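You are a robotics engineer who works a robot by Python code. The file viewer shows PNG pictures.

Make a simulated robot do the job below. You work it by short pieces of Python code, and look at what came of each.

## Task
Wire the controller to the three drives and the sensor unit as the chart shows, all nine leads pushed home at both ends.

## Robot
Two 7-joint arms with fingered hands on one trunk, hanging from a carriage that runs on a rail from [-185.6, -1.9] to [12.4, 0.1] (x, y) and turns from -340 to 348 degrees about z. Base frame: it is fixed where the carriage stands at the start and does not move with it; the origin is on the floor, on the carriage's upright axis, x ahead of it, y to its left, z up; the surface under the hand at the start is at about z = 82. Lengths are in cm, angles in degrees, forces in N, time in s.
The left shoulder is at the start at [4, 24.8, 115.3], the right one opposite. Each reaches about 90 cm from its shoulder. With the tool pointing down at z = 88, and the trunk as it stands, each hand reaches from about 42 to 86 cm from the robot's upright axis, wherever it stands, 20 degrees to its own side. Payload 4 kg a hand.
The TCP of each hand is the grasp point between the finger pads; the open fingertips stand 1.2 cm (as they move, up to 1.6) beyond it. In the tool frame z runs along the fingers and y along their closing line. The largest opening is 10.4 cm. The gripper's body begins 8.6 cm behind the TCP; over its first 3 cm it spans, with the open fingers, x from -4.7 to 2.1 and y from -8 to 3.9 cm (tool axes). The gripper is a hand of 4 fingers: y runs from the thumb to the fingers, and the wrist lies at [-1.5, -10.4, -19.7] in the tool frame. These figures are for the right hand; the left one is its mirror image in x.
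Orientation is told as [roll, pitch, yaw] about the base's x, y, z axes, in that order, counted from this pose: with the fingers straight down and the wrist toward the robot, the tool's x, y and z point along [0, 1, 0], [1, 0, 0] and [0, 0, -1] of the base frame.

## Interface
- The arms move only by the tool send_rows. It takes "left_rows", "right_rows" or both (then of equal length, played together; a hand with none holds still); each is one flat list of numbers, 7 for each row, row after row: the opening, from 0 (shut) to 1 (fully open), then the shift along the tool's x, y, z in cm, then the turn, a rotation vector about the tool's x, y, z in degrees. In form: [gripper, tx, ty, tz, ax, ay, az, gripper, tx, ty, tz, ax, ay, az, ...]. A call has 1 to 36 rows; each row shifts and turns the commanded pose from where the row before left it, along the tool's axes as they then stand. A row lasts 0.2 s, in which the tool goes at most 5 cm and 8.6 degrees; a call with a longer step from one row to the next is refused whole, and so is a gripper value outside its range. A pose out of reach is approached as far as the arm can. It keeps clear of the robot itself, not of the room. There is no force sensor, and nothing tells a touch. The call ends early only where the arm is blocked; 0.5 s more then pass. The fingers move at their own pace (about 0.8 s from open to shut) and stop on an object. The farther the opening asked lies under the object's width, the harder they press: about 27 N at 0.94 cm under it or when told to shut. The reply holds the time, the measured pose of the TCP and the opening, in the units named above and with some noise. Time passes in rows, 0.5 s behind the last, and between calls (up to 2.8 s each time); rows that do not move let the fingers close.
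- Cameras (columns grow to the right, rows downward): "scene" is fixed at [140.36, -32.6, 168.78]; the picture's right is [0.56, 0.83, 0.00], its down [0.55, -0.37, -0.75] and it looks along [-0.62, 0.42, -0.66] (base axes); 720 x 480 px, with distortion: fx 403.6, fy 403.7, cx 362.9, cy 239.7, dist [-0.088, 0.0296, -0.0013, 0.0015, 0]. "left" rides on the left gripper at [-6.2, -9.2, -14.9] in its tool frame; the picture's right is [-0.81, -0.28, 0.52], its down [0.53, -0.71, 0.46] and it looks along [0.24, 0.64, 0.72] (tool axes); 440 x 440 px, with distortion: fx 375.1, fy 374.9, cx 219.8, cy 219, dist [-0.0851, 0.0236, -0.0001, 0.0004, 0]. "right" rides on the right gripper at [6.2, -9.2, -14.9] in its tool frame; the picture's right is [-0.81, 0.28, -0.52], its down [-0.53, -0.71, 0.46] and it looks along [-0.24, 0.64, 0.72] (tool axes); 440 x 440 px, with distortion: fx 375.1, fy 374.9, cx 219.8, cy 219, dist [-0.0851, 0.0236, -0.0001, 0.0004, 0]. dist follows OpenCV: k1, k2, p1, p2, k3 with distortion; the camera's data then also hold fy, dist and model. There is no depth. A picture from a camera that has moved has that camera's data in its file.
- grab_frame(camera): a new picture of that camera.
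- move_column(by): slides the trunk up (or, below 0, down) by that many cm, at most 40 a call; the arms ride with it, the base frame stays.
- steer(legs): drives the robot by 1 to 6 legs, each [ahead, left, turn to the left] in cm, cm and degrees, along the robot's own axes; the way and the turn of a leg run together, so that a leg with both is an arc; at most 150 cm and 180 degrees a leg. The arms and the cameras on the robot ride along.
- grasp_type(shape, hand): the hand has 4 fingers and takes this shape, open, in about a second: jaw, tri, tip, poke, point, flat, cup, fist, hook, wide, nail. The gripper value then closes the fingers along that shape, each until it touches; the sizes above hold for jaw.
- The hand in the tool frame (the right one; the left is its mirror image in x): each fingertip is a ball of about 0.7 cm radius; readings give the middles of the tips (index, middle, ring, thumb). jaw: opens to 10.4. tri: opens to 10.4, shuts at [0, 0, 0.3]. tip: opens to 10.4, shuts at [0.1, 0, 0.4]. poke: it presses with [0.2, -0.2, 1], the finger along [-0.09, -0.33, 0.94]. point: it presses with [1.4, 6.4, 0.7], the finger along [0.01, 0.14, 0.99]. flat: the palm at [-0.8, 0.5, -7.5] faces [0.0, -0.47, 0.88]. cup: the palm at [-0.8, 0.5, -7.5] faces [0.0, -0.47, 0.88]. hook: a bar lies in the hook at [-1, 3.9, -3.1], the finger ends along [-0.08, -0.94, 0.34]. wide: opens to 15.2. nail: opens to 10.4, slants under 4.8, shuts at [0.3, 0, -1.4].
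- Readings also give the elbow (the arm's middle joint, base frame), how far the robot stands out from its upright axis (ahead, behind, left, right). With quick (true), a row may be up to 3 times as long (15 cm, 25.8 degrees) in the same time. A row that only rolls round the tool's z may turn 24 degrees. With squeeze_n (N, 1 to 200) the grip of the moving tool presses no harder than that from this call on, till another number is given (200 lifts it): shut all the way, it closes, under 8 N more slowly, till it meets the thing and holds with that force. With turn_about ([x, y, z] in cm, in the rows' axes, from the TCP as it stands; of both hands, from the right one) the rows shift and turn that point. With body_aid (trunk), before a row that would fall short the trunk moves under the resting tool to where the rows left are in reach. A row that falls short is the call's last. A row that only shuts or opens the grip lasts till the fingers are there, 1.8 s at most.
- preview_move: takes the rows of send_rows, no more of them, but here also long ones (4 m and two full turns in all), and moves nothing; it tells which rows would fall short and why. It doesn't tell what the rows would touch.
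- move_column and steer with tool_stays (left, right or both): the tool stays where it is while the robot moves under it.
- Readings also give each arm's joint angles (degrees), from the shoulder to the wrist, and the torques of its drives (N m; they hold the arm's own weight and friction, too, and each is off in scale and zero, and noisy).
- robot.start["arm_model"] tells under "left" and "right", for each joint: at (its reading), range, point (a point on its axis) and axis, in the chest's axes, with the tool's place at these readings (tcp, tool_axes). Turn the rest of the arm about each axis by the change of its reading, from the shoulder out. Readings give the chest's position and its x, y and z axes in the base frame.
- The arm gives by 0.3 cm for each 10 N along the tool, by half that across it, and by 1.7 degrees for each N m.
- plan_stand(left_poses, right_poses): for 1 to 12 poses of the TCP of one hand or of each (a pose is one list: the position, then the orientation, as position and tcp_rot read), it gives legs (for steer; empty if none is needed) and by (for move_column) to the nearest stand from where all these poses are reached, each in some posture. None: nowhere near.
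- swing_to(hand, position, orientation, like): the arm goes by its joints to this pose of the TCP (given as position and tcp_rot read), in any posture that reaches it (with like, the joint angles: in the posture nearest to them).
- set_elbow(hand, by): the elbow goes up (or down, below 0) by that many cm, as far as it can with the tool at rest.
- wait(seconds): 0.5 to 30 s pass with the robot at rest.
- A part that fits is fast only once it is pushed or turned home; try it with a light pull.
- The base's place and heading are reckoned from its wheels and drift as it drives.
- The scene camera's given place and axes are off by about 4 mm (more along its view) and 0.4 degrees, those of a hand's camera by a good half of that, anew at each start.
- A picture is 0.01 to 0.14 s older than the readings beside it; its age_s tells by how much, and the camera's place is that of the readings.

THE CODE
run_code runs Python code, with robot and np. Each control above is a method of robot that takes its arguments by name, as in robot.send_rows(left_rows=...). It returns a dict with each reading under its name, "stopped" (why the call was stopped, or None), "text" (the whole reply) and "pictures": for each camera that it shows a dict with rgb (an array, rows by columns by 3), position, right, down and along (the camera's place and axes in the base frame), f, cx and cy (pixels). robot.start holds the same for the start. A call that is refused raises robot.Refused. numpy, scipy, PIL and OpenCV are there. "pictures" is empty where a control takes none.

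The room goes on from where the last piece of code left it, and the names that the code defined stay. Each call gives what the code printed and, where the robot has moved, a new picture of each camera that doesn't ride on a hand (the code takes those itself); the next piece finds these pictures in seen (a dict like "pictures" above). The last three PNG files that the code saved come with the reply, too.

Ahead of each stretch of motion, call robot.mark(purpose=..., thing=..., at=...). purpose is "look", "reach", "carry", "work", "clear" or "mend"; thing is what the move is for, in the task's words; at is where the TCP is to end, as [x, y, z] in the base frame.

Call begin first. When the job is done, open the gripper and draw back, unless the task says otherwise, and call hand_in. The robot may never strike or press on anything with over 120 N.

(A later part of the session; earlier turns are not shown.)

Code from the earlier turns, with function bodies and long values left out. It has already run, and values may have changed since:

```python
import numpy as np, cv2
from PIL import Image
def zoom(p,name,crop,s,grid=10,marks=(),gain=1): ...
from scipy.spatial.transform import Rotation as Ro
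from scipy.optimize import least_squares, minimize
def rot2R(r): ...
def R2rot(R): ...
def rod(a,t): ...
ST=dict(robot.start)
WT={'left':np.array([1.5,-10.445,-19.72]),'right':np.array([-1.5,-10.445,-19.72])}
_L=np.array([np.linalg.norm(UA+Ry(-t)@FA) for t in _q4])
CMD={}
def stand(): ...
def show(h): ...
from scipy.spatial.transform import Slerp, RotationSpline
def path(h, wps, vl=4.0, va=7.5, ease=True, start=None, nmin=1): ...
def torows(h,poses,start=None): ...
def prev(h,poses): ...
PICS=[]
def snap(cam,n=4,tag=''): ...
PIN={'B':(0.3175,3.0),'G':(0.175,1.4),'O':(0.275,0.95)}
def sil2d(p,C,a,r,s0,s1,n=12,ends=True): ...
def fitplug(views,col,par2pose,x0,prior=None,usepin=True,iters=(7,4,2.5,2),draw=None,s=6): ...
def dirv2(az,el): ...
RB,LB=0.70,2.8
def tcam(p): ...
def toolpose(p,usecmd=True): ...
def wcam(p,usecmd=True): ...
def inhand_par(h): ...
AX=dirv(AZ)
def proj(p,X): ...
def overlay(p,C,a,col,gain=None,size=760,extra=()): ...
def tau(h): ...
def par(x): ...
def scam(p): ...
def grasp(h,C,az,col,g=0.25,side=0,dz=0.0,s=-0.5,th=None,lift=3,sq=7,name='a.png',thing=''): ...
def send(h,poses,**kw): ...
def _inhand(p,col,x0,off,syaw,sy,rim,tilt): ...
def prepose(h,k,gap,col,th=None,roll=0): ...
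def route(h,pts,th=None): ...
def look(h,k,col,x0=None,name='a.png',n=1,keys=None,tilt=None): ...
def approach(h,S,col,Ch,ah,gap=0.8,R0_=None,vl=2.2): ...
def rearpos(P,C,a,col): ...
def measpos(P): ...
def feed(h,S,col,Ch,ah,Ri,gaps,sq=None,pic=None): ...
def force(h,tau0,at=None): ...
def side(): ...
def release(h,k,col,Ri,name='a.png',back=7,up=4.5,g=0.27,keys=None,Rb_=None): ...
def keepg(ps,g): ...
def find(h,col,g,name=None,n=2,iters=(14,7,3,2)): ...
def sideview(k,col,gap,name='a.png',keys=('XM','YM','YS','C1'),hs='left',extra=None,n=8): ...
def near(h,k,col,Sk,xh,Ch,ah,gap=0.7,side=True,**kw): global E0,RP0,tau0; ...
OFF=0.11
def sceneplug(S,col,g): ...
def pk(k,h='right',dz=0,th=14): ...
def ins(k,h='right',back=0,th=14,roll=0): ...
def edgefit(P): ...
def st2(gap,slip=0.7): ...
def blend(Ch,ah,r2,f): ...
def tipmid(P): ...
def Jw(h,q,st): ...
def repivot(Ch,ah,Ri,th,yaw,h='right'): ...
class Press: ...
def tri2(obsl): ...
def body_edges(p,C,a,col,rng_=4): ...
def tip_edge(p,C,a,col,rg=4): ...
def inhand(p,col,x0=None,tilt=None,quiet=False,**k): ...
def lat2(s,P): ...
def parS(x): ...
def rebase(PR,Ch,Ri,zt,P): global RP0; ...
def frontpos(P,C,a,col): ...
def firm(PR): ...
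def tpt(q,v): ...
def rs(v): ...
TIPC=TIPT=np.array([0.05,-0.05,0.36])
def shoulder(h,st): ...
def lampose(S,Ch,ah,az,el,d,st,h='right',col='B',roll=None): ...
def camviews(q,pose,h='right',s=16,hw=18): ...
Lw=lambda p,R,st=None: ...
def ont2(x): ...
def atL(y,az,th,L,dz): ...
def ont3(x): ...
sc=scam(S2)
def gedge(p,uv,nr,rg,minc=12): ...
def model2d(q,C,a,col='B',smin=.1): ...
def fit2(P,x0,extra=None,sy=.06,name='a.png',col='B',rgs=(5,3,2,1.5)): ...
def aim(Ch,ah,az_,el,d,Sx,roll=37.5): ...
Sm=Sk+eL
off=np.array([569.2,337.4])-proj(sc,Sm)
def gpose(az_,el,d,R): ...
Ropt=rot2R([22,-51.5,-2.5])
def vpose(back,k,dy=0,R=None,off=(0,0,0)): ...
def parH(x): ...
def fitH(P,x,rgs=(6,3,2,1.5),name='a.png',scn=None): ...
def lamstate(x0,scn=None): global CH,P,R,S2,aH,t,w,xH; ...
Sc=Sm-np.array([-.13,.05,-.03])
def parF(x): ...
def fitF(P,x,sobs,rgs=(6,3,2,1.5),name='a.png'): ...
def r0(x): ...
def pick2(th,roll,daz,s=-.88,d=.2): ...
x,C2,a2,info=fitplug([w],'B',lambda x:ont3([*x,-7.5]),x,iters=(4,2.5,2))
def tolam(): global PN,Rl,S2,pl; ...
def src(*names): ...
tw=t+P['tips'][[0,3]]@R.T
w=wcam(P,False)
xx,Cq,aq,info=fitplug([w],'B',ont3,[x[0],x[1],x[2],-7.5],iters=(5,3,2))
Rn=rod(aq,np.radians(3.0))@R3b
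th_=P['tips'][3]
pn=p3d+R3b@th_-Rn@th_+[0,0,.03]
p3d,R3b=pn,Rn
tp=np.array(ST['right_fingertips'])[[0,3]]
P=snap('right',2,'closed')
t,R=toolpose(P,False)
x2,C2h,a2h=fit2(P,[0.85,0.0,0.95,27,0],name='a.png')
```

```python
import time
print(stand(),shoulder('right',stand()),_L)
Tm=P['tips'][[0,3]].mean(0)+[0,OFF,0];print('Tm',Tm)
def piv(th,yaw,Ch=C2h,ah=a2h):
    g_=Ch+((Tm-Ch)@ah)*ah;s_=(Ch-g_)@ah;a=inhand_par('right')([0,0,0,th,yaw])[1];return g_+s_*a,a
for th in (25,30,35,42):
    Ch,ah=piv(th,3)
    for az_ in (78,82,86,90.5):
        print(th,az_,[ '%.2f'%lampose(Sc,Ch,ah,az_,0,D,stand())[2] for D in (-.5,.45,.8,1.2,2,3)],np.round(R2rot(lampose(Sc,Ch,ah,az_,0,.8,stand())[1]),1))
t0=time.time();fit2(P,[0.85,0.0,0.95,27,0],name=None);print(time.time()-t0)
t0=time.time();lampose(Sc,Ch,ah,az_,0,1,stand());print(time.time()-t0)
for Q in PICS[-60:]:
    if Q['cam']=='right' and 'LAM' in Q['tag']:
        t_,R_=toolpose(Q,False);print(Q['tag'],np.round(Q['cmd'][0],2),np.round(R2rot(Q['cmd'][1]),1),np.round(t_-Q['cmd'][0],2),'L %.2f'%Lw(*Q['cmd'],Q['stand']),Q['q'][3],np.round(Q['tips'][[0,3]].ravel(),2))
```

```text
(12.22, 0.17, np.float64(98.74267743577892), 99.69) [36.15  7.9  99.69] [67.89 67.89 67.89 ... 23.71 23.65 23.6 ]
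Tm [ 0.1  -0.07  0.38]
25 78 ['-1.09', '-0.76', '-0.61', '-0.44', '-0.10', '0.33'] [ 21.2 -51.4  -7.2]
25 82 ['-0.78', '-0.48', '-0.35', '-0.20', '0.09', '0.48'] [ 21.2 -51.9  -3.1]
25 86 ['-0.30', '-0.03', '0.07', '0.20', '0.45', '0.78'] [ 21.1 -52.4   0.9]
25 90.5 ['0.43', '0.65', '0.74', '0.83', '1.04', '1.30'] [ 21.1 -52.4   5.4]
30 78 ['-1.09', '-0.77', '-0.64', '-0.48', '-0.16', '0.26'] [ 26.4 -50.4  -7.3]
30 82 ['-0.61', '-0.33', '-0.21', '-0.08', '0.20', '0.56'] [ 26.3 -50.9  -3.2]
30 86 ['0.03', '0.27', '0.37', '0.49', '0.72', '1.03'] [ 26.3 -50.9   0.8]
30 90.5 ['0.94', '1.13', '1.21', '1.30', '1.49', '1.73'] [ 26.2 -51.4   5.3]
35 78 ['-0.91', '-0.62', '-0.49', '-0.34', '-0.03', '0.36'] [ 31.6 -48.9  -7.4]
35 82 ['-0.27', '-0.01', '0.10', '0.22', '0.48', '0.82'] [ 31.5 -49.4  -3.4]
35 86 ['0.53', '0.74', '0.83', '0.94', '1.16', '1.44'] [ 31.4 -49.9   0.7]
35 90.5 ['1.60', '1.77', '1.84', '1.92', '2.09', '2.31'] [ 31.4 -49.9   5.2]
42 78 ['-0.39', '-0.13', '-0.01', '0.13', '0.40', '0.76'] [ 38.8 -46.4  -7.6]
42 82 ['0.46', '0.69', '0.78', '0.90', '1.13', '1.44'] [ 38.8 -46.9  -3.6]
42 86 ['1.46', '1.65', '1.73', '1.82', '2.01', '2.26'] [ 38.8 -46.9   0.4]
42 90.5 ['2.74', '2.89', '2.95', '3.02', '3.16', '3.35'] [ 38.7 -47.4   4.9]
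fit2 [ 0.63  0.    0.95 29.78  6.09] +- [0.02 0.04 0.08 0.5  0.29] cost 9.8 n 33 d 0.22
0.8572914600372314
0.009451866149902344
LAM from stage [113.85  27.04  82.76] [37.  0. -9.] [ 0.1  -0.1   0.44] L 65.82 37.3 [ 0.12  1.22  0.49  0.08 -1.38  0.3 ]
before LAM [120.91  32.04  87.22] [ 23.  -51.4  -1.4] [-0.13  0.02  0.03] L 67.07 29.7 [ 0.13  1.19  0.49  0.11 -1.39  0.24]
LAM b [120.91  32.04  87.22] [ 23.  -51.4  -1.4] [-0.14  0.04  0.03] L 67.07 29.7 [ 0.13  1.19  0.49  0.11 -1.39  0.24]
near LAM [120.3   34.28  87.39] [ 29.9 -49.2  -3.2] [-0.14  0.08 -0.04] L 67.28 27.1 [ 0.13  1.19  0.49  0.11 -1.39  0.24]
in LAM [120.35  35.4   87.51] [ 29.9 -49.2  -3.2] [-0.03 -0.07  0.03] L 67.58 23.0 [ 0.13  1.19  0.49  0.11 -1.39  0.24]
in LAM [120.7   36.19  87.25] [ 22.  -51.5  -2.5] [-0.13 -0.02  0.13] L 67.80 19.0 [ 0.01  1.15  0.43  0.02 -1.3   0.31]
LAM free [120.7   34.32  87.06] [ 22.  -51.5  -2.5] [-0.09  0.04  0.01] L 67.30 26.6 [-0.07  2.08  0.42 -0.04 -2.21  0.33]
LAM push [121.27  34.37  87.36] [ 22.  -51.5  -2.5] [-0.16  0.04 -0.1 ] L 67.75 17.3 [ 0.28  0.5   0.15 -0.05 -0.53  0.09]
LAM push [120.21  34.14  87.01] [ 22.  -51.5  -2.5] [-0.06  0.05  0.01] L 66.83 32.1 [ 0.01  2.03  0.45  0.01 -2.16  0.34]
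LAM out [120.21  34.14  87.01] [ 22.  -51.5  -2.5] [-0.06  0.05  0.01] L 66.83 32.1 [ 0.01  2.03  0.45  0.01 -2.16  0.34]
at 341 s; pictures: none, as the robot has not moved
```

```python
def grip_pt(P,C,a):
    Tm=P['tips'][[0,3]].mean(0)+[0,OFF,0];g_=C+((Tm-C)@a)*a;return g_,4.4+(C-g_)@a
def stretch(g_,s_,D,azmax=88.5,mg=.02):
    for az_ in np.arange(azmax,70,-.1):
        p=Sc+AX*D/2-dirv2(az_,0)*(s_-D/2)-Ropt@g_
        if Lw(p,Ropt)<_L[0]-mg: return p,az_
def tipw(P,C,a):
    t,R=toolpose(P,False);return t+R@(C+4.4*a)-Sm,R@a
eC=np.array([-.1,-.02,.1]);Rl=rot2R([26.5,-50.3,-3]);Tl=Sm-eC+np.array([-1.15,-6.25,.4]);pl=Tl-Rl@TIPT;sl=Slerp([0,1],Ro.from_matrix([R3b,Rl]))
ps=keepg(path('right',[(p3d+[0.1,.1,1.9],sl(.1).as_matrix(),0),(p3d*.5+pl*.5+[0.9,-.6,1.5],sl(.55).as_matrix(),0),(pl,Rl,0)],va=8.3),0)
print([round(float(Lw(p,R)),1) for p,R,_ in ps])
assert max(Lw(p,R) for p,R,_ in ps)<_L[0]
robot.mark(purpose='carry',thing='blue lead 8, second plug to SENSOR UNIT LAMP',at=pl.tolist())
send('right',ps);PN=snap('right',1,'near LAM')
x2,Cn,an=fit2(PN,[0.62,0.0,1.05,33,3],name=None,rgs=(9,4,2));print('tip',tipw(PN,Cn,an))
U,N=model2d(tcam(PN),Cn,an);E=gedge(tcam(PN),U,N,1.5);dd=np.abs(((E-U)*N).sum(1));good=np.sum(dd<.8);print('good',good,len(U))
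stage=0
if good>=24 and 18<x2[3]<48 and abs(x2[4])<12:
    st=stand()
    for azf in np.arange(82,72,-.5):
        if lampose(Sc,Cn,an,azf,0,.5,st)[2]<-.08: break
    ro=lampose(Sc,Cn,an,azf,0,.5,st)[3]
    ps=[(*lampose(Sc,Cn,an,azf,0,d,st,roll=ro)[:2],0) for d in (-.7,-.3,.1,.45)]
    dR=np.degrees(Ro.from_matrix(Rl.T@ps[0][1]).magnitude());print('azf',azf,'dR',dR)
    if dR>8: ps=[((pl+ps[0][0])/2,Slerp([0,1],Ro.from_matrix([Rl,ps[0][1]]))(.5).as_matrix(),0)]+ps
    robot.mark(purpose='work',thing='blue lead 8, second plug into SENSOR UNIT LAMP',at=ps[-1][0].tolist())
    send('right',ps);PI=snap('right',1,'in LAM');stage=1
    x3,Ci,ai=fit2(PI,x2,name=None,rgs=(4,2));tw,aw=tipw(PI,Ci,ai);print('tip',tw,aw)
    if tw[1]>.28 and np.hypot(tw[0],tw[2])<.35:
        g_,s_=grip_pt(PI,Ci,ai);pa,az1=stretch(g_,s_,.52);pb,az2=stretch(g_,s_,.75);pc,az3=stretch(g_,s_,.98);print('g',g_,s_,az1,az2,az3)
        p0,R0_=CMD['right'];sl=Slerp([0,1],Ro.from_matrix([R0_,Ropt]));Rm=sl(.5).as_matrix()
        send('right',[((p0+R0_@g_+pa+Ropt@g_)/2-Rm@g_,Rm,0),(pa,Ropt,0),(pb,Ropt,0),(pc,Ropt,0)]);stage=2
P=snap('right',1,'LAM st');S2=snap('scene',1,'LAM st');show('right');print(stage,stand(),P['tips'][[0,3]].ravel())
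Image.fromarray(overlay(tcam(PN),Cn,an,'B')).save('a.png')
zoom(P,'c.png',(80,210,260,340),5,gain=1.4,grid=20,marks=[(*q,(255,255,0)) for q in proj(wcam(P,False),[Sm-AX*g for g in(0,1,2,3,4,5,6)])])
zoom(S2,'b.png',(535,322,585,362),18,grid=5,gain=1.4,marks=[(*(q+off),(255,255,0)) for q in proj(sc,[Sm-AX*g for g in(0,1,2,3,4,5,6)])])
```

```text
[66.8, 65.4, 64.8, 64.7, 64.9, 64.9, 65.1, 65.6, 66.4, 66.8]
r p [120.21  33.84  87.53] err [-0.18 -0.01  0.08] w 0.58 q [64, 66, 109, 30, 30, -20, -94] t 343.6
fit2 [ 0.62  0.07  1.05 28.54  3.17] +- [0.02 0.05 0.09 0.58 0.34] cost 56.9 n 36 d 0.35
tip (array([-0.41, -1.14,  0.44]), array([0.11, 0.99, 0.04]))
good 30 37
azf 82.0 dR 1.9323146425440008
r p [120.22  35.3   87.56] err [-0.34 -0.05  0.22] w 0.69 q [63, 67, 108, 26, 38, -16, -101] t 345.0
fit2 [ 0.56  0.09  1.17 44.03  8.33] +- [0.03 0.05 0.09 3.07 1.61] cost 49.2 n 34 d 0.29
tip [ 1.    0.06 -0.14] [ 0.38  0.92 -0.07]
right p [120.22  35.3   87.56] rot [27.1, -50.9, -3.7] w 0.69 q [62.7, 66.8, 107.7, 25.9, 38.3, -15.5, -100.9] elbow [65.57, 20.92, 94.66] t 345.0
1 (12.14, 0.11, np.float64(98.74267743577892), 99.87) [ 0.12  1.    0.4   0.16 -1.35  0.3 ]
at 345 s; pictures: scene, a.png, c.png, b.png
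```

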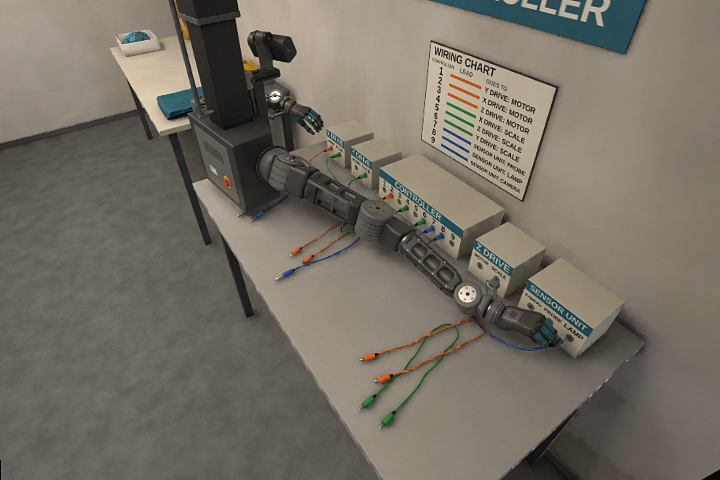

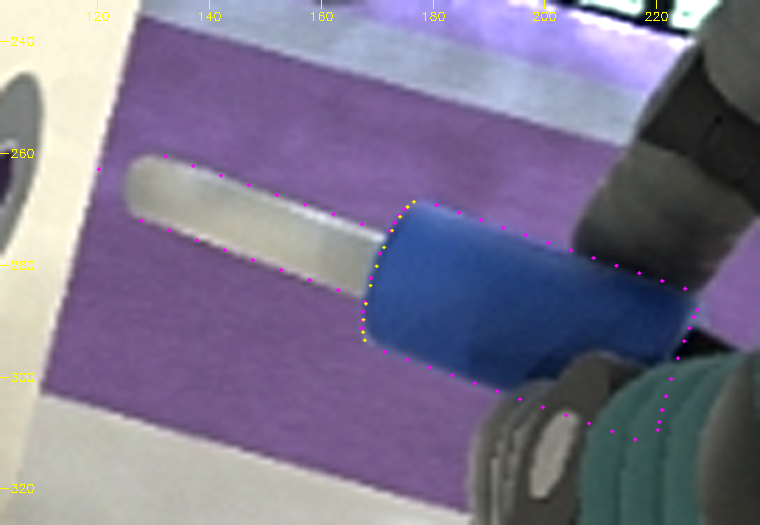

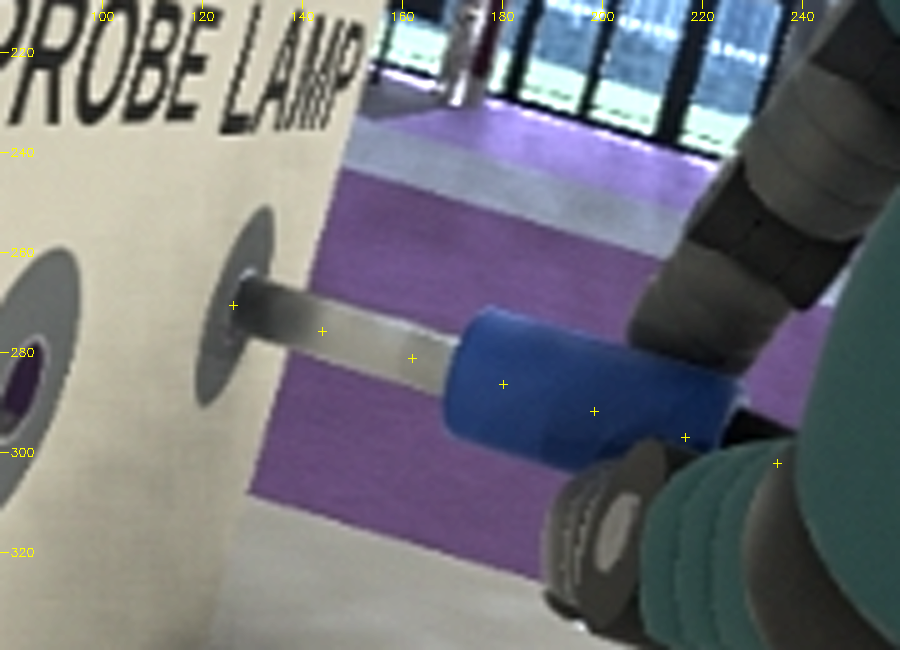

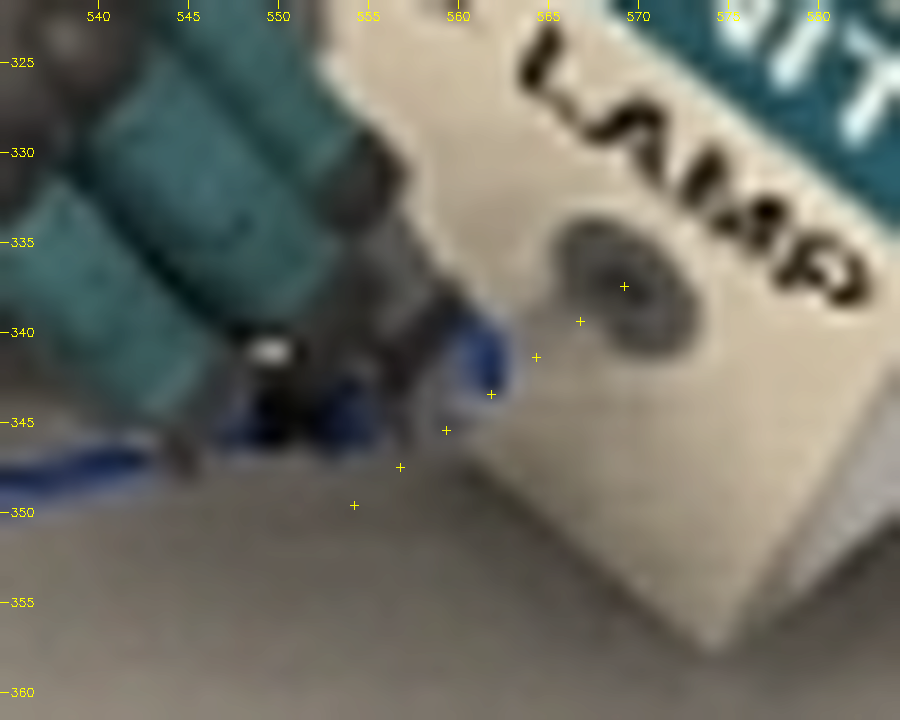

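```python
P=snap('right',6,'LAM st');S2=snap('scene',10,'LAM st');show('right')
Sb=[Q for Q in PICS if Q['cam']=='scene' and Q['tag']=='straddle'][-1]
crop=(550,326,582,352)
a=zoom(S2,None,crop,20,grid=5,gain=1.4);b=zoom(Sb,None,crop,20,grid=5,gain=1.4)
A=S2['rgb'].astype(float);B=Sb['rgb'].astype(float);k=A[340:350,574:580].mean()/B[340:350,574:580].mean()
d=np.clip(128+3*(A-B*k),0,255).astype(np.uint8);c=zoom(d,None,crop,20,grid=5,marks=[q+off for q in proj(sc,[Sm,Sm+[1,0,0],Sm+[0,0,1],Sm-AX,Sm-2*AX,Sm-3*AX])])
Image.fromarray(np.vstack([np.hstack([a,b]),np.hstack([c,c*0])])).save('b.png')
w=wcam(P,False)
zoom(P,'c.png',(110,245,190,305),12,gain=1.3,grid=10,marks=[(*q,(255,0,0)) for q in proj(w,[Sm,Sm+[1,0,0],Sm-[1,0,0],Sm+[0,0,1],Sm-[0,0,1]])])
# refit of the free view with the tip forced to match
for th0 in (33,38,43):
    xa,Ca,aa=fit2(PN,[0.58,0.05,1.1,th0,4],name=None,rgs=(4,2,1.5,1.5));print(tipw(PN,Ca,aa))
Image.fromarray(overlay(tcam(PN),Ca,aa,'B')).save('a.png')
```

```text
right p [120.22  35.3   87.56] rot [27.1, -50.9, -3.7] w 0.69 q [62.7, 66.8, 107.7, 25.9, 38.3, -15.5, -100.9] elbow [65.57, 20.92, 94.66] t 345.0
fit2 [ 0.63  0.05  1.   28.83  3.31] +- [0.02 0.05 0.09 0.59 0.35] cost 46.5 n 36 d 0.30
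(array([-0.44, -1.15,  0.44]), array([0.11, 0.99, 0.04]))
fit2 [ 0.69  0.01  0.9  44.43 10.99] +- [0.03 0.04 0.08 3.35 1.67] cost 15.5 n 30 d -0.01
(array([ 0.69, -1.46,  0.2 ]), array([ 0.39,  0.92, -0.03]))
fit2 [ 0.74 -0.12  0.51 39.1  -4.98] +- [0.03 0.06 0.12 5.09 3.32] cost 17.7 n 13 d -0.28
(array([-0.74, -1.35, -0.36]), array([ 0.15,  0.97, -0.19]))
at 345 s; pictures: b.png, c.png, a.png
```

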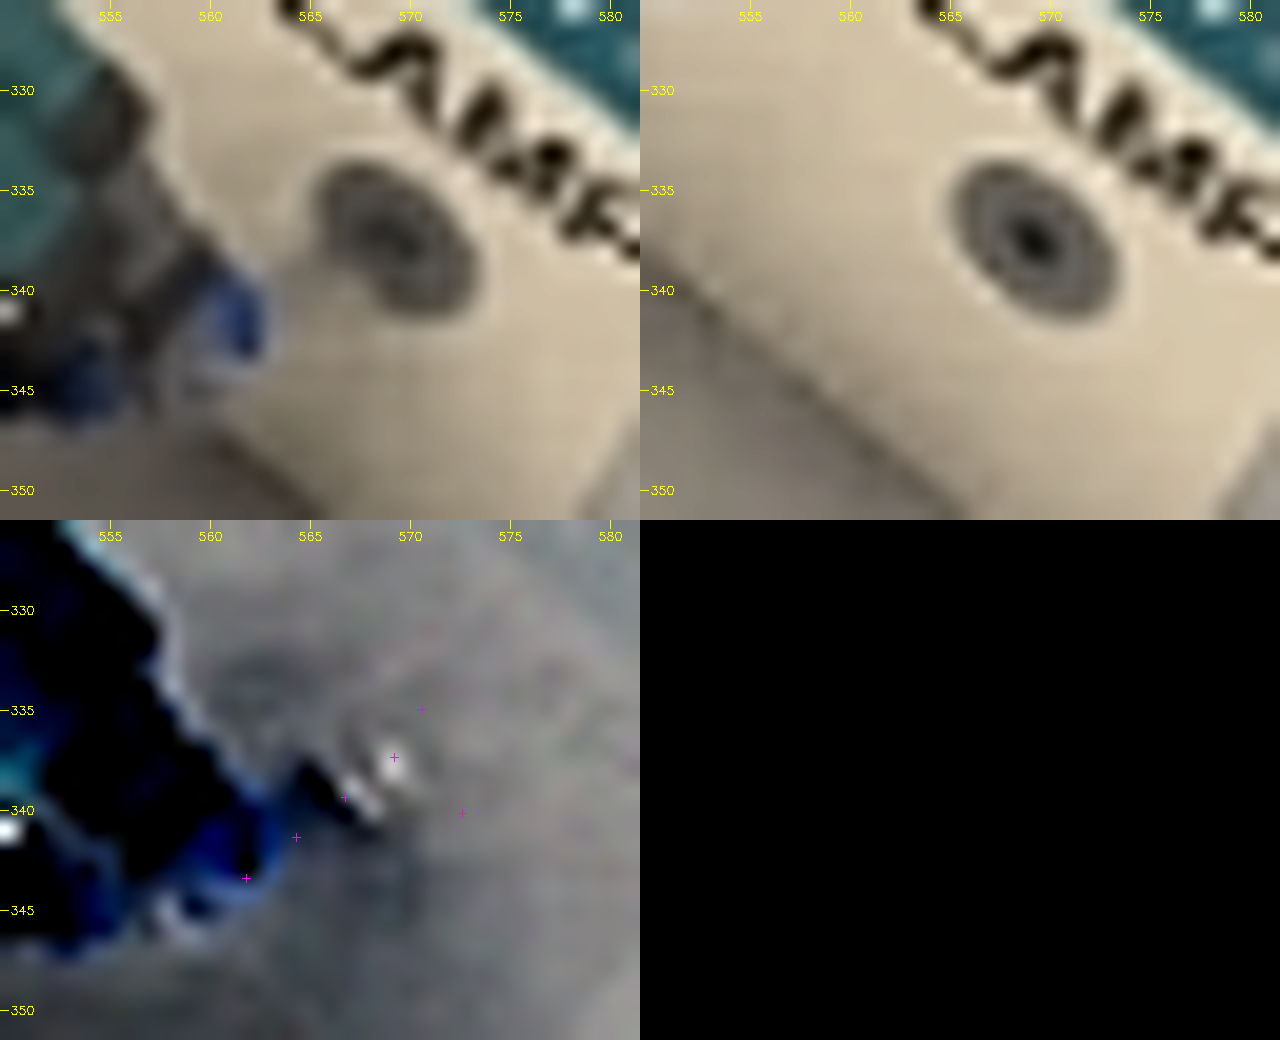

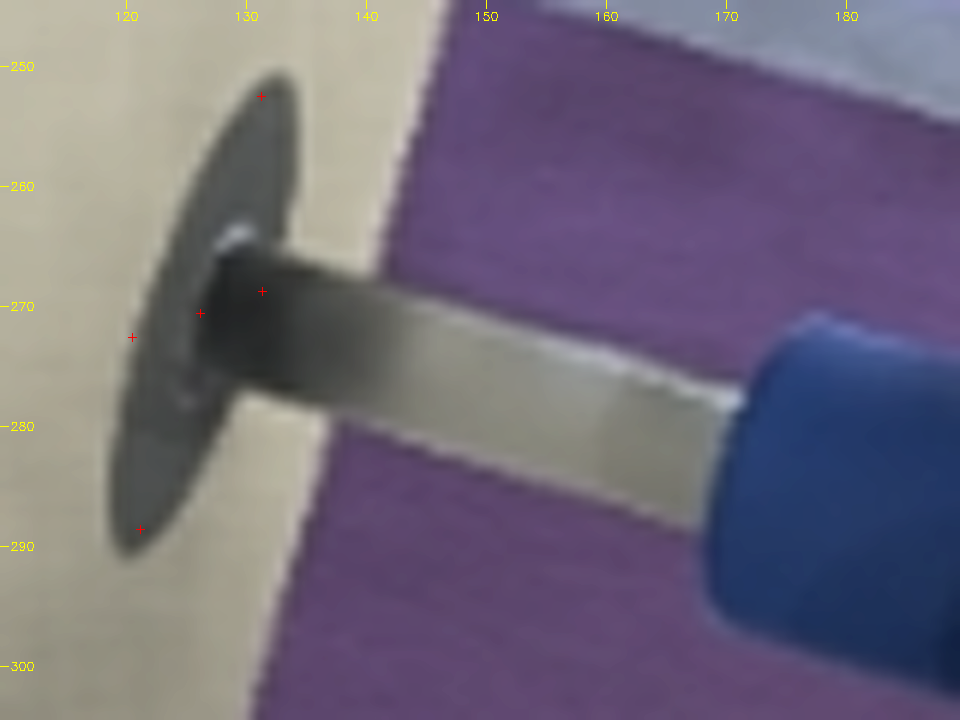

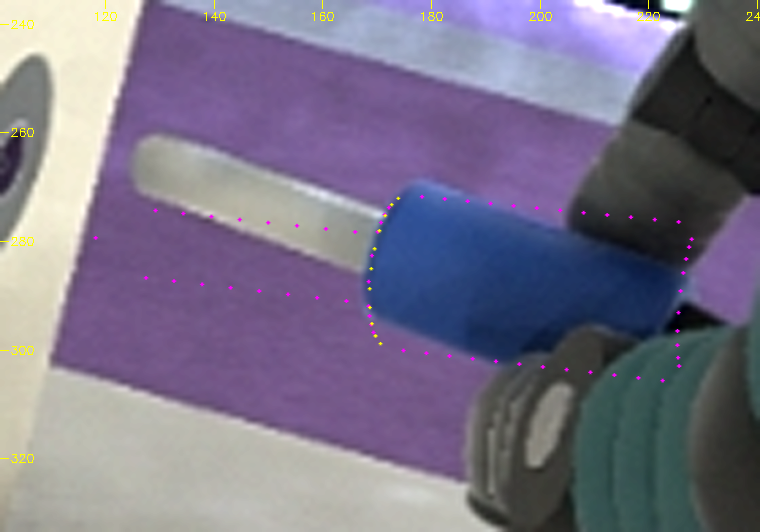

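```python
xH,CH,aH=fitH(P,[.3,79,-2,0,0],rgs=(6,3,2,1.5),name='a.png')
t,R=toolpose(P,False);Ci,ai=R.T@(CH-t),R.T@aH;print('in hand',Ci,ai,np.degrees(np.arctan2(ai[2],ai[0])),np.degrees(np.arcsin(ai[1])))
g_,s_=grip_pt(P,Ci,ai);print(g_,s_,'tips mid',P['tips'][[0,3]].mean(0),'err',t-P['cmd'][0],t+R@g_-Sm)
print('stand',stand(),'chest errs',[ (Q['tag'],np.round(Q['stand'],2)) for Q in PICS[-9:] if Q['cam']=='right'])
print('near LAM tips',PN['tips'][[0,3]].ravel(),toolpose(PN,False)[0]-PN['cmd'][0])
print(tau('right'))
for D in (.5,.75,.95,1.1): print(D,stretch(g_,s_,D))
print(proj(w,[Sm]),proj(sc,[CH+1.4*aH,CH-1.4*aH])+off)
```

```text
fitH [ 0.48 91.11 -0.85  0.   -0.04] +- [0.04 2.97 0.48 0.04 0.03] rear-S [ 0.11 -5.32  0.05] cost 20.6
in hand [0.39 0.45 1.82] [ 0.91 -0.06  0.4 ] 23.82189217384879 -3.70884090280001
[-0.33  0.5   1.5 ] 5.186592721772363 tips mid [ 0.14 -0.18  0.35] err [-0.3  -0.07  0.18] [ 0.1  -4.7   0.04]
stand (12.14, 0.11, np.float64(98.74267743577892), 99.87) chest errs [('straddle', array([12.19,  0.12, 98.74, 99.7 ])), ('closed', array([12.22,  0.17, 98.74, 99.69])), ('near LAM', array([12.13,  0.13, 98.74, 99.87])), ('in LAM', array([12.14,  0.11, 98.74, 99.87])), ('LAM st', array([12.14,  0.11, 98.74, 99.87])), ('LAM st', array([12.14,  0.11, 98.74, 99.87]))]
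near LAM tips [ 0.12  1.    0.4   0.24 -1.43  0.43] [-0.21 -0.09  0.08]
[ 3.95  9.84 -4.49  1.23  0.45 -0.45 -0.05]
0.5 (array([120.14,  35.35,  87.51]), np.float64(88.5))
0.75 (array([120.14,  35.6 ,  87.51]), np.float64(88.5))
0.95 (array([120.15,  35.8 ,  87.51]), np.float64(88.5))
1.1 (array([120.15,  35.95,  87.51]), np.float64(88.5))
[[126.21 270.62]] [[563.13 342.5 ]
 [556.22 348.21]]
at 345 s; pictures: a.png
```

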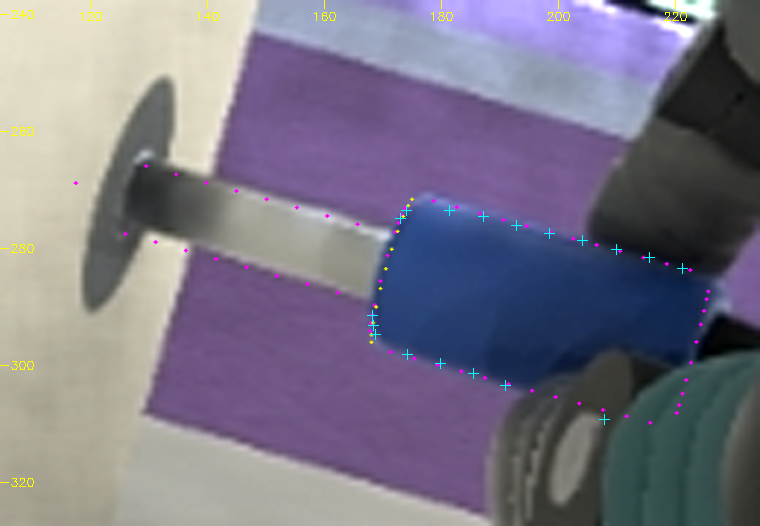

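```python
def fit3(P,x0,dh=.15,sg=.06,name='a.png',rgs=(4,2,1.5)):
    t,R=toolpose(P,False);H=R.T@(Sm+AX*dh-t);q=tcam(P);pp_=inhand_par('right');x=np.array(x0,float);tp=P['tips'][[0,3]]
    def mod(x):
        C,a=pp_(x);U,N=model2d(q,C,a,'B',-.6);u2,n2=sil2d(q,C,a,PIN['B'][0],LB/2+.4,LB/2+1.6,6,False);return np.vstack([U[:12],U[28:34],u2]),np.vstack([N[:12],N[28:34],n2])
    for rg in rgs:
        U,N=mod(x);E=gedge(q,U,N,rg)
        def res(x):
            C,a=pp_(x);d=np.nan_to_num(((E-mod(x)[0])*N).sum(1));fs=max(.4,rg/4);d=np.sign(d)*fs*np.sqrt(np.log1p((d/fs)**2))/.3
            return np.r_[d,(x[1]+(tp[:,0].mean()-x[0])*np.tan(np.radians(x[4]))-tp[:,1].mean()-OFF)/.06,np.cross(H-C,a)/sg]
        r=least_squares(res,x);x=r.x
    C,a=pp_(x);aw=R@a;tw=t+R@(C+4.4*a)-Sm;g_,s_=grip_pt(P,C,a)
    print('fit3',x,'+-',np.sqrt(np.diag(np.linalg.pinv(r.jac.T@r.jac))),'cost %.1f'%(2*r.cost),'tip',tw,'az %.1f el %.1f'%(np.degrees(np.arctan2(aw[1],aw[0])),np.degrees(np.arcsin(aw[2]))),'g',g_,'s %.2f'%s_,'g-S',t+R@g_-Sm)
    if name: Image.fromarray(overlay(q,C,a,'B',extra=[e for e in E if np.isfinite(e[0])])).save(name)
    return x,C,a
x3,Ci,ai=fit3(P,[.6,.07,1.1,33,2])
g_,s_=grip_pt(P,Ci,ai)
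for D in (.4,.6,.75,.95,1.1): print(D,stretch(g_,s_,D))
print(proj(sc,[t+R@(Ci+1.4*ai),t+R@(Ci-1.4*ai)])+off)
```

```text
fit3 [ 0.56  0.01  1.01 34.4   3.06] +- [0.02 0.05 0.09 1.31 0.75] cost 30.1 tip [0.04 0.23 0.01] az 78.6 el -2.2 g [-0.04 -0.03  0.6 ] s 5.12 g-S [-0.97 -4.78  0.22]
0.4 (array([121.05,  35.34,  87.33]), np.float64(86.60000000000011))
0.6 (array([120.99,  35.54,  87.33]), np.float64(85.80000000000015))
0.75 (array([120.94,  35.7 ,  87.33]), np.float64(85.1000000000002))
0.95 (array([120.87,  35.9 ,  87.33]), np.float64(84.20000000000024))
1.1 (array([120.82,  36.06,  87.33]), np.float64(83.50000000000028))
[[560.76 340.85]
 [552.02 344.5 ]]
at 345 s; pictures: a.png
```

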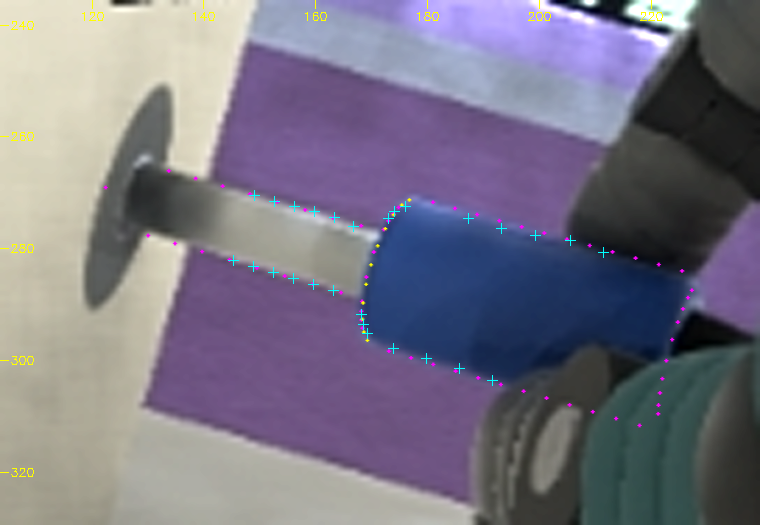

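```python
Sc=Sm+np.array([.16,-.0,-.10])
p0,R0_=CMD['right'];sl=Slerp([0,1],Ro.from_matrix([R0_,Ropt]));ps=[]
for f,D,az_ in [(.3,.42,81),(.65,.55,83.5)]:
    Rm=sl(f).as_matrix();ps.append((Sc+AX*D/2-dirv2(az_,0)*(s_-D/2)-Rm@g_,Rm,0))
for D in (.62,.8,.98):
    p,az_=stretch(g_,s_,D,mg=.01);ps.append((p,Ropt,0));print(D,az_)
print(p0,[(np.round(p,2),round(float(Lw(p,R)),2)) for p,R,_ in ps])
assert max(Lw(p,R) for p,R,_ in ps)<_L[0]
robot.mark(purpose='work',thing='blue lead 8, second plug into SENSOR UNIT LAMP',at=ps[-1][0].tolist())
send('right',ps)
P=snap('right',4,'LAM st2');S2=snap('scene',6,'LAM st2');show('right');print(stand(),P['tips'][[0,3]].ravel(),tau('right'))
x4,Ci,ai=fit3(P,[.52,.0,1.0,24,2],dh=.4,rgs=(7,3,2,1.5))
zoom(S2,'b.png',(535,322,585,362),18,grid=5,gain=1.4,marks=[(*(q+off),(255,255,0)) for q in proj(sc,[Sm-AX*g for g in(0,1,2,3,4,5,6)])])
zoom(P,'c.png',(80,210,260,340),5,gain=1.4,grid=20,marks=[(*q,(255,255,0)) for q in proj(wcam(P,False),[Sm-AX*g for g in(0,1,2,3,4,5,6)])])
```

```text
0.62 85.0000000000002
0.8 84.20000000000024
0.98 83.40000000000029
[120.56  35.35  87.34] [(array([120.61,  35.44,  87.2 ]), 67.54), (array([120.83,  35.55,  87.2 ]), 67.75), (array([120.95,  35.62,  87.2 ]), 67.87), (array([120.89,  35.8 ,  87.2 ]), 67.87), (array([120.84,  35.99,  87.2 ]), 67.87)]
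r p [120.49  35.7   87.46] err [-0.35 -0.29  0.26] w 0.74 q [61, 68, 106, 22, 50, -11, -110] t 346.7
right p [120.49  35.7   87.46] rot [24.0, -51.1, -3.2] w 0.74 q [60.9, 67.6, 105.8, 22.1, 49.6, -11.0, -110.5] elbow [65.61, 20.31, 94.19] t 346.7
(12.11, -0.06, np.float64(98.7256879721298), 99.84) [ 0.12  1.    0.4  -0.02 -1.35  0.32] [ 4.72  8.07 -4.1   0.44  0.22 -1.05  0.12]
fit3 [ 0.51  0.    0.96 29.45  2.58] +- [0.02 0.05 0.08 1.31 0.76] cost 31.0 tip [ 0.03  0.59 -0.07] az 81.0 el -1.4 g [-0.1  -0.03  0.62] s 5.10 g-S [-0.77 -4.45  0.06]
at 347 s; pictures: scene, a.png, b.png, c.png
```

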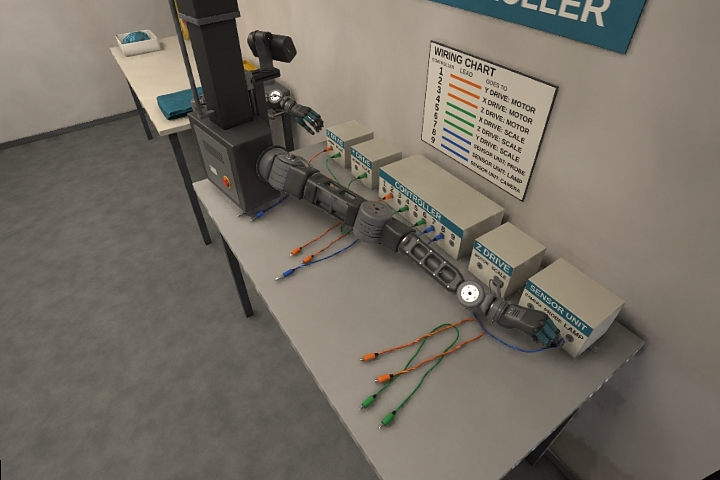

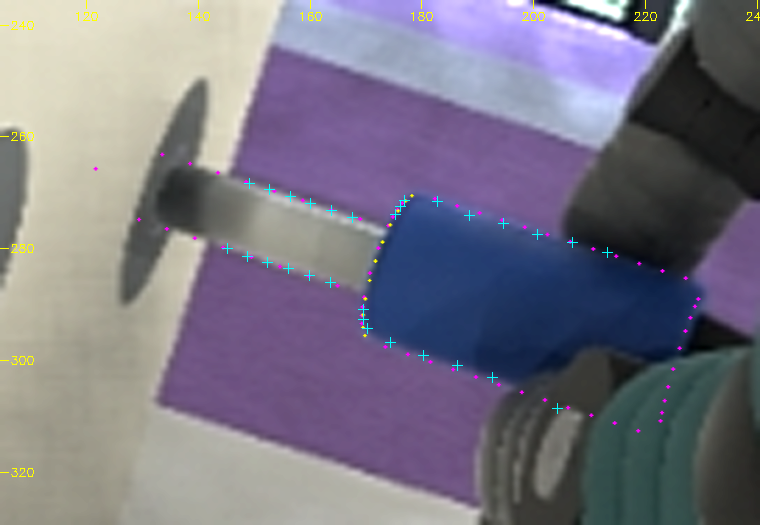

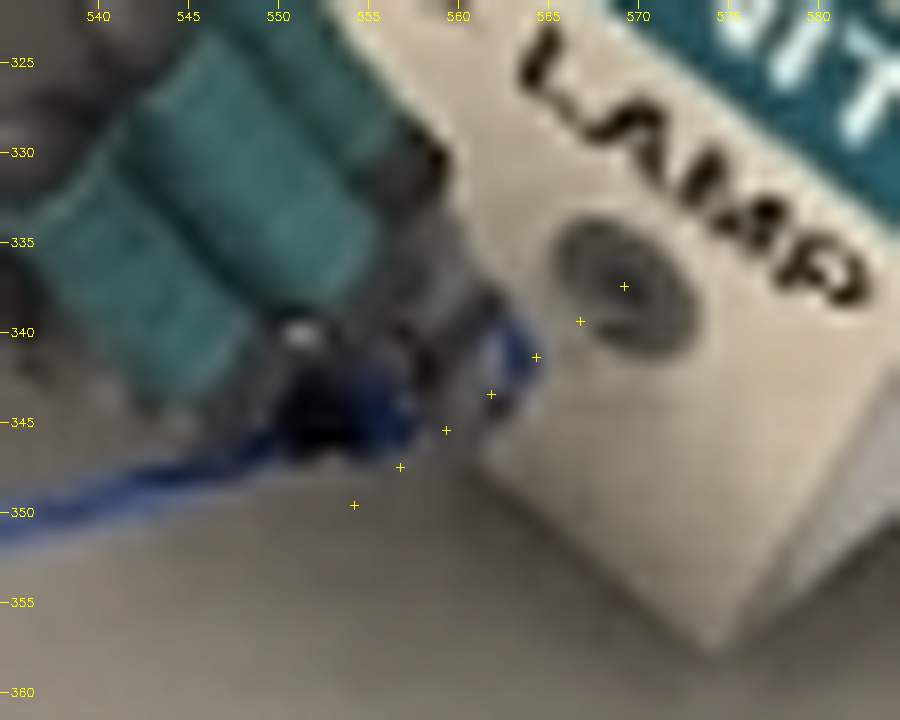

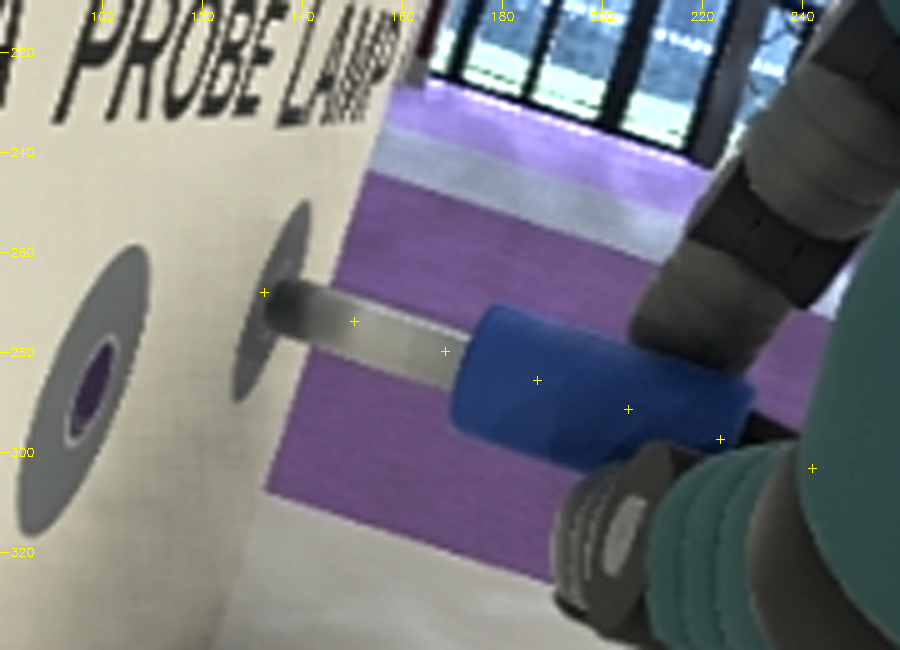

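```python
am=robot.start['arm_model']['right'];print(am.keys() if isinstance(am,dict) else type(am))
print([j['range'] for j in (am['joints'] if isinstance(am,dict) else am) if isinstance(j,dict) and 'range' in j])
t,R=toolpose(P,False);print('cam',t+R@[6.2,-9.2,-14.9],'wrist',t+R@WT['right'],'L',Lw(t,R),'rot err world',np.degrees(Ro.from_matrix(R@Ropt.T).as_rotvec()))
for Q in PICS[-80:]:
    if Q['cam']=='right' and 'LAM' in Q['tag']:
        t_,R_=toolpose(Q,False);print(Q['tag'],np.round(Q['q']),np.round(t_-Q['cmd'][0],2),np.round(np.degrees(Ro.from_matrix(R_@Q['cmd'][1].T).as_rotvec()),1),'L %.2f %.2f'%(Lw(*Q['cmd'],Q['stand']),Lw(t_,R_,Q['stand'])),np.round(t_+R_@[6.2,-9.2,-14.9],1),np.round(Q['stand'],2))
print(ST['text'][-1500:] if 'text' in ST else ST.keys())
```

```text
dict_keys(['at', 'range', 'point', 'axis', 'slides', 'tcp', 'tool_axes'])
Traceback (most recent call last):
  File "code197", line 2, in <module>
    print([j['range'] for j in (am['joints'] if isinstance(am,dict) else am) if isinstance(j,dict) and 'range' in j])
                                ~~^^^^^^^^^^
KeyError: 'joints'
at 347 s; pictures: none, as the robot has not moved
```

```python
print(am['range'])
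t,R=toolpose(P,False);print('cam',t+R@[6.2,-9.2,-14.9],'wrist',t+R@WT['right'],'L',Lw(t,R),'rot err world',np.degrees(Ro.from_matrix(R@Ropt.T).as_rotvec()))
for Q in PICS[-80:]:
    if Q['cam']=='right' and 'LAM' in Q['tag']:
        t_,R_=toolpose(Q,False);print(Q['tag'],np.round(Q['q']),np.round(t_-Q['cmd'][0],2),np.round(np.degrees(Ro.from_matrix(R_@Q['cmd'][1].T).as_rotvec()),1),'L %.2f %.2f'%(Lw(*Q['cmd'],Q['stand']),Lw(t_,R_,Q['stand'])),np.round(t_+R_@[6.2,-9.2,-14.9],1),np.round(Q['stand'],2))
print(ST['text'][-2500:] if 'text' in ST else ST.keys())
```

```text
[[-66.0, 170.0], [-23.0, 147.0], [-147.0, 147.0], [2.0, 144.0], [-164.0, 164.0], [-115.0, 115.0], [-172.0, 172.0]]
cam [102.09  36.31  90.34] wrist [99.82 27.42 90.17] L 67.46544040387512 rot err world [1.26 0.28 0.88]
LAM from stage [ 97.  73.  93.  37. -59. -51.  -5.] [ 0.1  -0.1   0.44] [0.3 0.2 0.1] L 65.82 65.94 [104.3  24.3  98.8] [12.24  0.1  98.73 99.47]
before LAM [ 20.  65.  83.  30.  38.  -8. -38.] [-0.13  0.02  0.03] [ 0.1  0.2 -0.1] L 67.07 66.94 [102.4  32.4  90.2] [12.02  0.19 98.74 99.94]
LAM b [ 20.  65.  83.  30.  38.  -8. -38.] [-0.14  0.04  0.03] [ 0.1  0.2 -0.1] L 67.07 66.94 [102.4  32.4  90.2] [12.02  0.19 98.74 99.94]
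near LAM [ 17.  67.  78.  27.  52.  -8. -39.] [-0.14  0.08 -0.04] [ 0.1  0.1 -0.1] L 67.28 67.17 [101.9  33.4  90.9] [12.02  0.22 98.74 99.94]
in LAM [ 18.  69.  72.  23.  60.  -6. -42.] [-0.03 -0.07  0.03] [-0.   0.2 -0.1] L 67.58 67.52 [102.1  34.3  91.1] [12.04  0.21 98.74 99.94]
in LAM [ 37.  69.  75.  19.  39.  -1. -48.] [-0.13 -0.02  0.13] [ 0.2  0.4 -0. ] L 67.80 67.65 [102.3  37.1  90.4] [12.05  0.24 98.74 99.59]
LAM free [ 36.  65.  85.  27.  33.  -6. -50.] [-0.09  0.04  0.01] [0.1 0.5 0. ] L 67.30 67.22 [102.3  35.3  90.1] [12.05  0.21 98.74 99.59]
LAM push [ 28.  71.  71.  17.  48.  -0. -44.] [-0.16  0.04 -0.1 ] [ 0.2  0.5 -0. ] L 67.75 67.62 [102.8  35.4  90.3] [12.15  0.06 98.75 99.56]
LAM push [ 64.  64. 105.  32.  33. -15. -97.] [-0.06  0.05  0.01] [0.2 0.5 0. ] L 66.83 66.78 [101.8  35.1  90. ] [12.02  0.06 98.74 99.35]
LAM out [ 64.  64. 105.  32.  33. -15. -97.] [-0.06  0.05  0.01] [0.2 0.5 0. ] L 66.83 66.78 [101.8  35.1  90. ] [12.02  0.06 98.74 99.35]
near LAM [ 64.  66. 109.  30.  30. -20. -94.] [-0.21 -0.09  0.08] [ 1.2 -0.1  0.6] L 66.97 66.78 [101.9  33.4  90.7] [12.13  0.13 98.74 99.87]
in LAM [  63.   67.  108.   26.   38.  -16. -101.] [-0.3  -0.07  0.17] [ 1.5 -0.1  1.1] L 67.46 67.20 [101.9  35.2  90.5] [12.14  0.11 98.74 99.87]
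LAM st [  63.   67.  108.   26.   38.  -16. -101.] [-0.3  -0.07  0.18] [ 1.5 -0.1  1.1] L 67.46 67.19 [101.9  35.2  90.5] [12.14  0.11 98.74 99.87]
LAM st [  63.   67.  108.   26.   38.  -16. -101.] [-0.3  -0.07  0.18] [ 1.5 -0.1  1.1] L 67.46 67.19 [101.9  35.2  90.5] [12.14  0.11 98.74 99.87]
LAM st2 [  61.   68.  106.   22.   50.  -11. -110.] [-0.42 -0.31  0.18] [1.3 0.3 0.9] L 67.95 67.47 [102.1  36.3  90.3] [12.11 -0.06 98.73 99.84]
time: 346.7
left_position: [-5.79, 39.3, 88.56]
left_tcp_rot: [20.6, -34.8, 6.0]
left_gripper_width: 4.09
left_shape: jaw
left_fingertips: [[-0.64, 2.83, 0.38], [1.12, 2.79, 0.38], [2.73, 2.78, -0.07], [0.08, -2.79, 0.31]]
left_joint angles: [41.3, 76.8, -41.3, 131.3, -48.4, 34.4, 111.9]
left_joint torques: [8.56, 5.62, 7.01, 1.27, 0.61, -0.76, -0.03]
left_elbow: [-45.28, 3.61, 94.13]
right_position: [120.49, 35.7, 87.46]
right_tcp_rot: [24.0, -51.1, -3.2]
right_gripper_width: 0.74
right_shape: tip
right_fingertips: [[0.12, 1.0, 0.4], [-0.79, -0.31, -5.33], [-2.47, -0.6, -6.12], [-0.02, -1.35, 0.32]]
right_joint angles: [60.9, 67.6, 105.8, 22.1, 49.6, -11.0, -110.5]
right_joint torques: [4.72, 8.07, -4.1, 0.44, 0.22, -1.05, 0.12]
right_elbow: [65.61, 20.31, 94.19]
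right joints allow a turn about the tool's z of: [0.0, -10.0]
trunk travel left (down, up): [-11.9, 64.4]
robot x, y, heading: [12.37, 0.35, 98.7]
stands out: [44.9, 9.4, 63.6, 114.5]
chest position: [12.11, -0.06, 99.84]
chest axes: [[-0.1517, 0.9884, -0.0003], [-0.9884, -0.1517, 0.0], [0.0, 0.0003, 1.0]]
at 347 s; pictures: none, as the robot has not moved
```

```python
p0=CMD['right'][0]
for dx in (.3,.6,1.0):
    ps=[(p0+np.array([dx,0,-.1])*f,Ropt,0) for f in (.5,1,1)]
    r=robot.preview_move(right_rows=np.array(torows('right',ps)).ravel().tolist()) if False else None
    print(dx,prev('right',ps))
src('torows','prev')
```

```text
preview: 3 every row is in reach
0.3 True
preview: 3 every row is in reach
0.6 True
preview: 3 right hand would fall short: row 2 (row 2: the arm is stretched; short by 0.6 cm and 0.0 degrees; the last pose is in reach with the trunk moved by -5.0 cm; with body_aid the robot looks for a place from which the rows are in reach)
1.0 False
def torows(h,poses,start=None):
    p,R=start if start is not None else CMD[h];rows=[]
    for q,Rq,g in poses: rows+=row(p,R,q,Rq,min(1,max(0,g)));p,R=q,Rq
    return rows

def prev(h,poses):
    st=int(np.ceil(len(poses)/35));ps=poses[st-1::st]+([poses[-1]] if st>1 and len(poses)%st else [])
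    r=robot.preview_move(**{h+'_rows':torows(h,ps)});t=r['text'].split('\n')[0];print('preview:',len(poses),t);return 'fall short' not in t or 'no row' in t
at 347 s; pictures: scene
```

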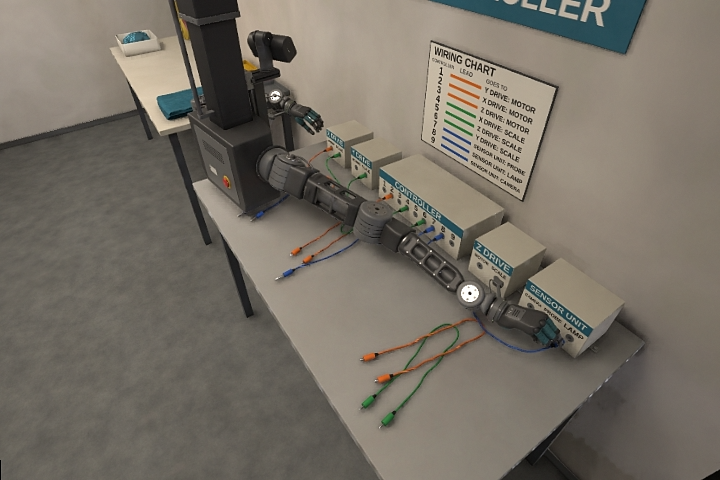

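```python
p0=CMD['right'][0]
ps=[(p0+[.25,-.1,-.03],Ropt,0),(p0+[.5,-.08,-.06],Ropt,0),(p0+[.5,.08,-.06],Ropt,0)]
robot.mark(purpose='work',thing='blue lead 8, second plug into SENSOR UNIT LAMP',at=ps[-1][0].tolist())
if prev('right',ps): send('right',ps)
P=snap('right',4,'LAM st3');S2=snap('scene',6,'LAM st3');show('right');print(stand(),P['tips'][[0,3]].ravel(),tau('right'))
t,R=toolpose(P,False);print('err',t-CMD['right'][0],np.degrees(Ro.from_matrix(R@Ropt.T).as_rotvec()),'L',Lw(t,R))
x4,Ci,ai=fit3(P,[.5,.0,.96,25,2],dh=.4,rgs=(5,3,2,1.5))
zoom(S2,'b.png',(535,322,585,362),18,grid=5,gain=1.4,marks=[(*(q+off),(255,255,0)) for q in proj(sc,[Sm-AX*g for g in(0,1,2,3,4,5,6)])])
zoom(P,'c.png',(80,210,260,340),5,gain=1.4,grid=20,marks=[(*q,(255,255,0)) for q in proj(wcam(P,False),[Sm-AX*g for g in(0,1,2,3,4,5,6)])])
```

```text
preview: 3 every row is in reach
r p [120.84  35.83  87.51] err [-0.5  -0.24  0.37] w 0.42 q [56, 74, 110, 11, 77, -8, -139] t 347.7
right p [120.84  35.83  87.51] rot [24.0, -51.1, -3.2] w 0.42 q [56.4, 73.5, 110.5, 10.7, 76.8, -8.3, -138.7] elbow [66.65, 17.25, 95.3] t 347.7
(11.95, -0.01, np.float64(98.73135129865358), 99.5) [ 0.06  0.85  0.4   0.12 -1.3   0.39] [ 3.39  9.92 -1.94 -0.18  0.2  -1.22  0.13]
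err [-0.52 -0.27  0.33] [1.25 0.29 0.91] L 67.95244021198793
fit3 [ 0.46 -0.05  1.12 23.41 -0.12] +- [0.02 0.05 0.09 1.38 0.79] cost 16.7 tip [0.03 0.76 0.01] az 87.4 el 0.3 g [-0.12 -0.05  0.87] s 5.03 g-S [-0.2  -4.26 -0.02]
at 348 s; pictures: scene, a.png, b.png, c.png
```

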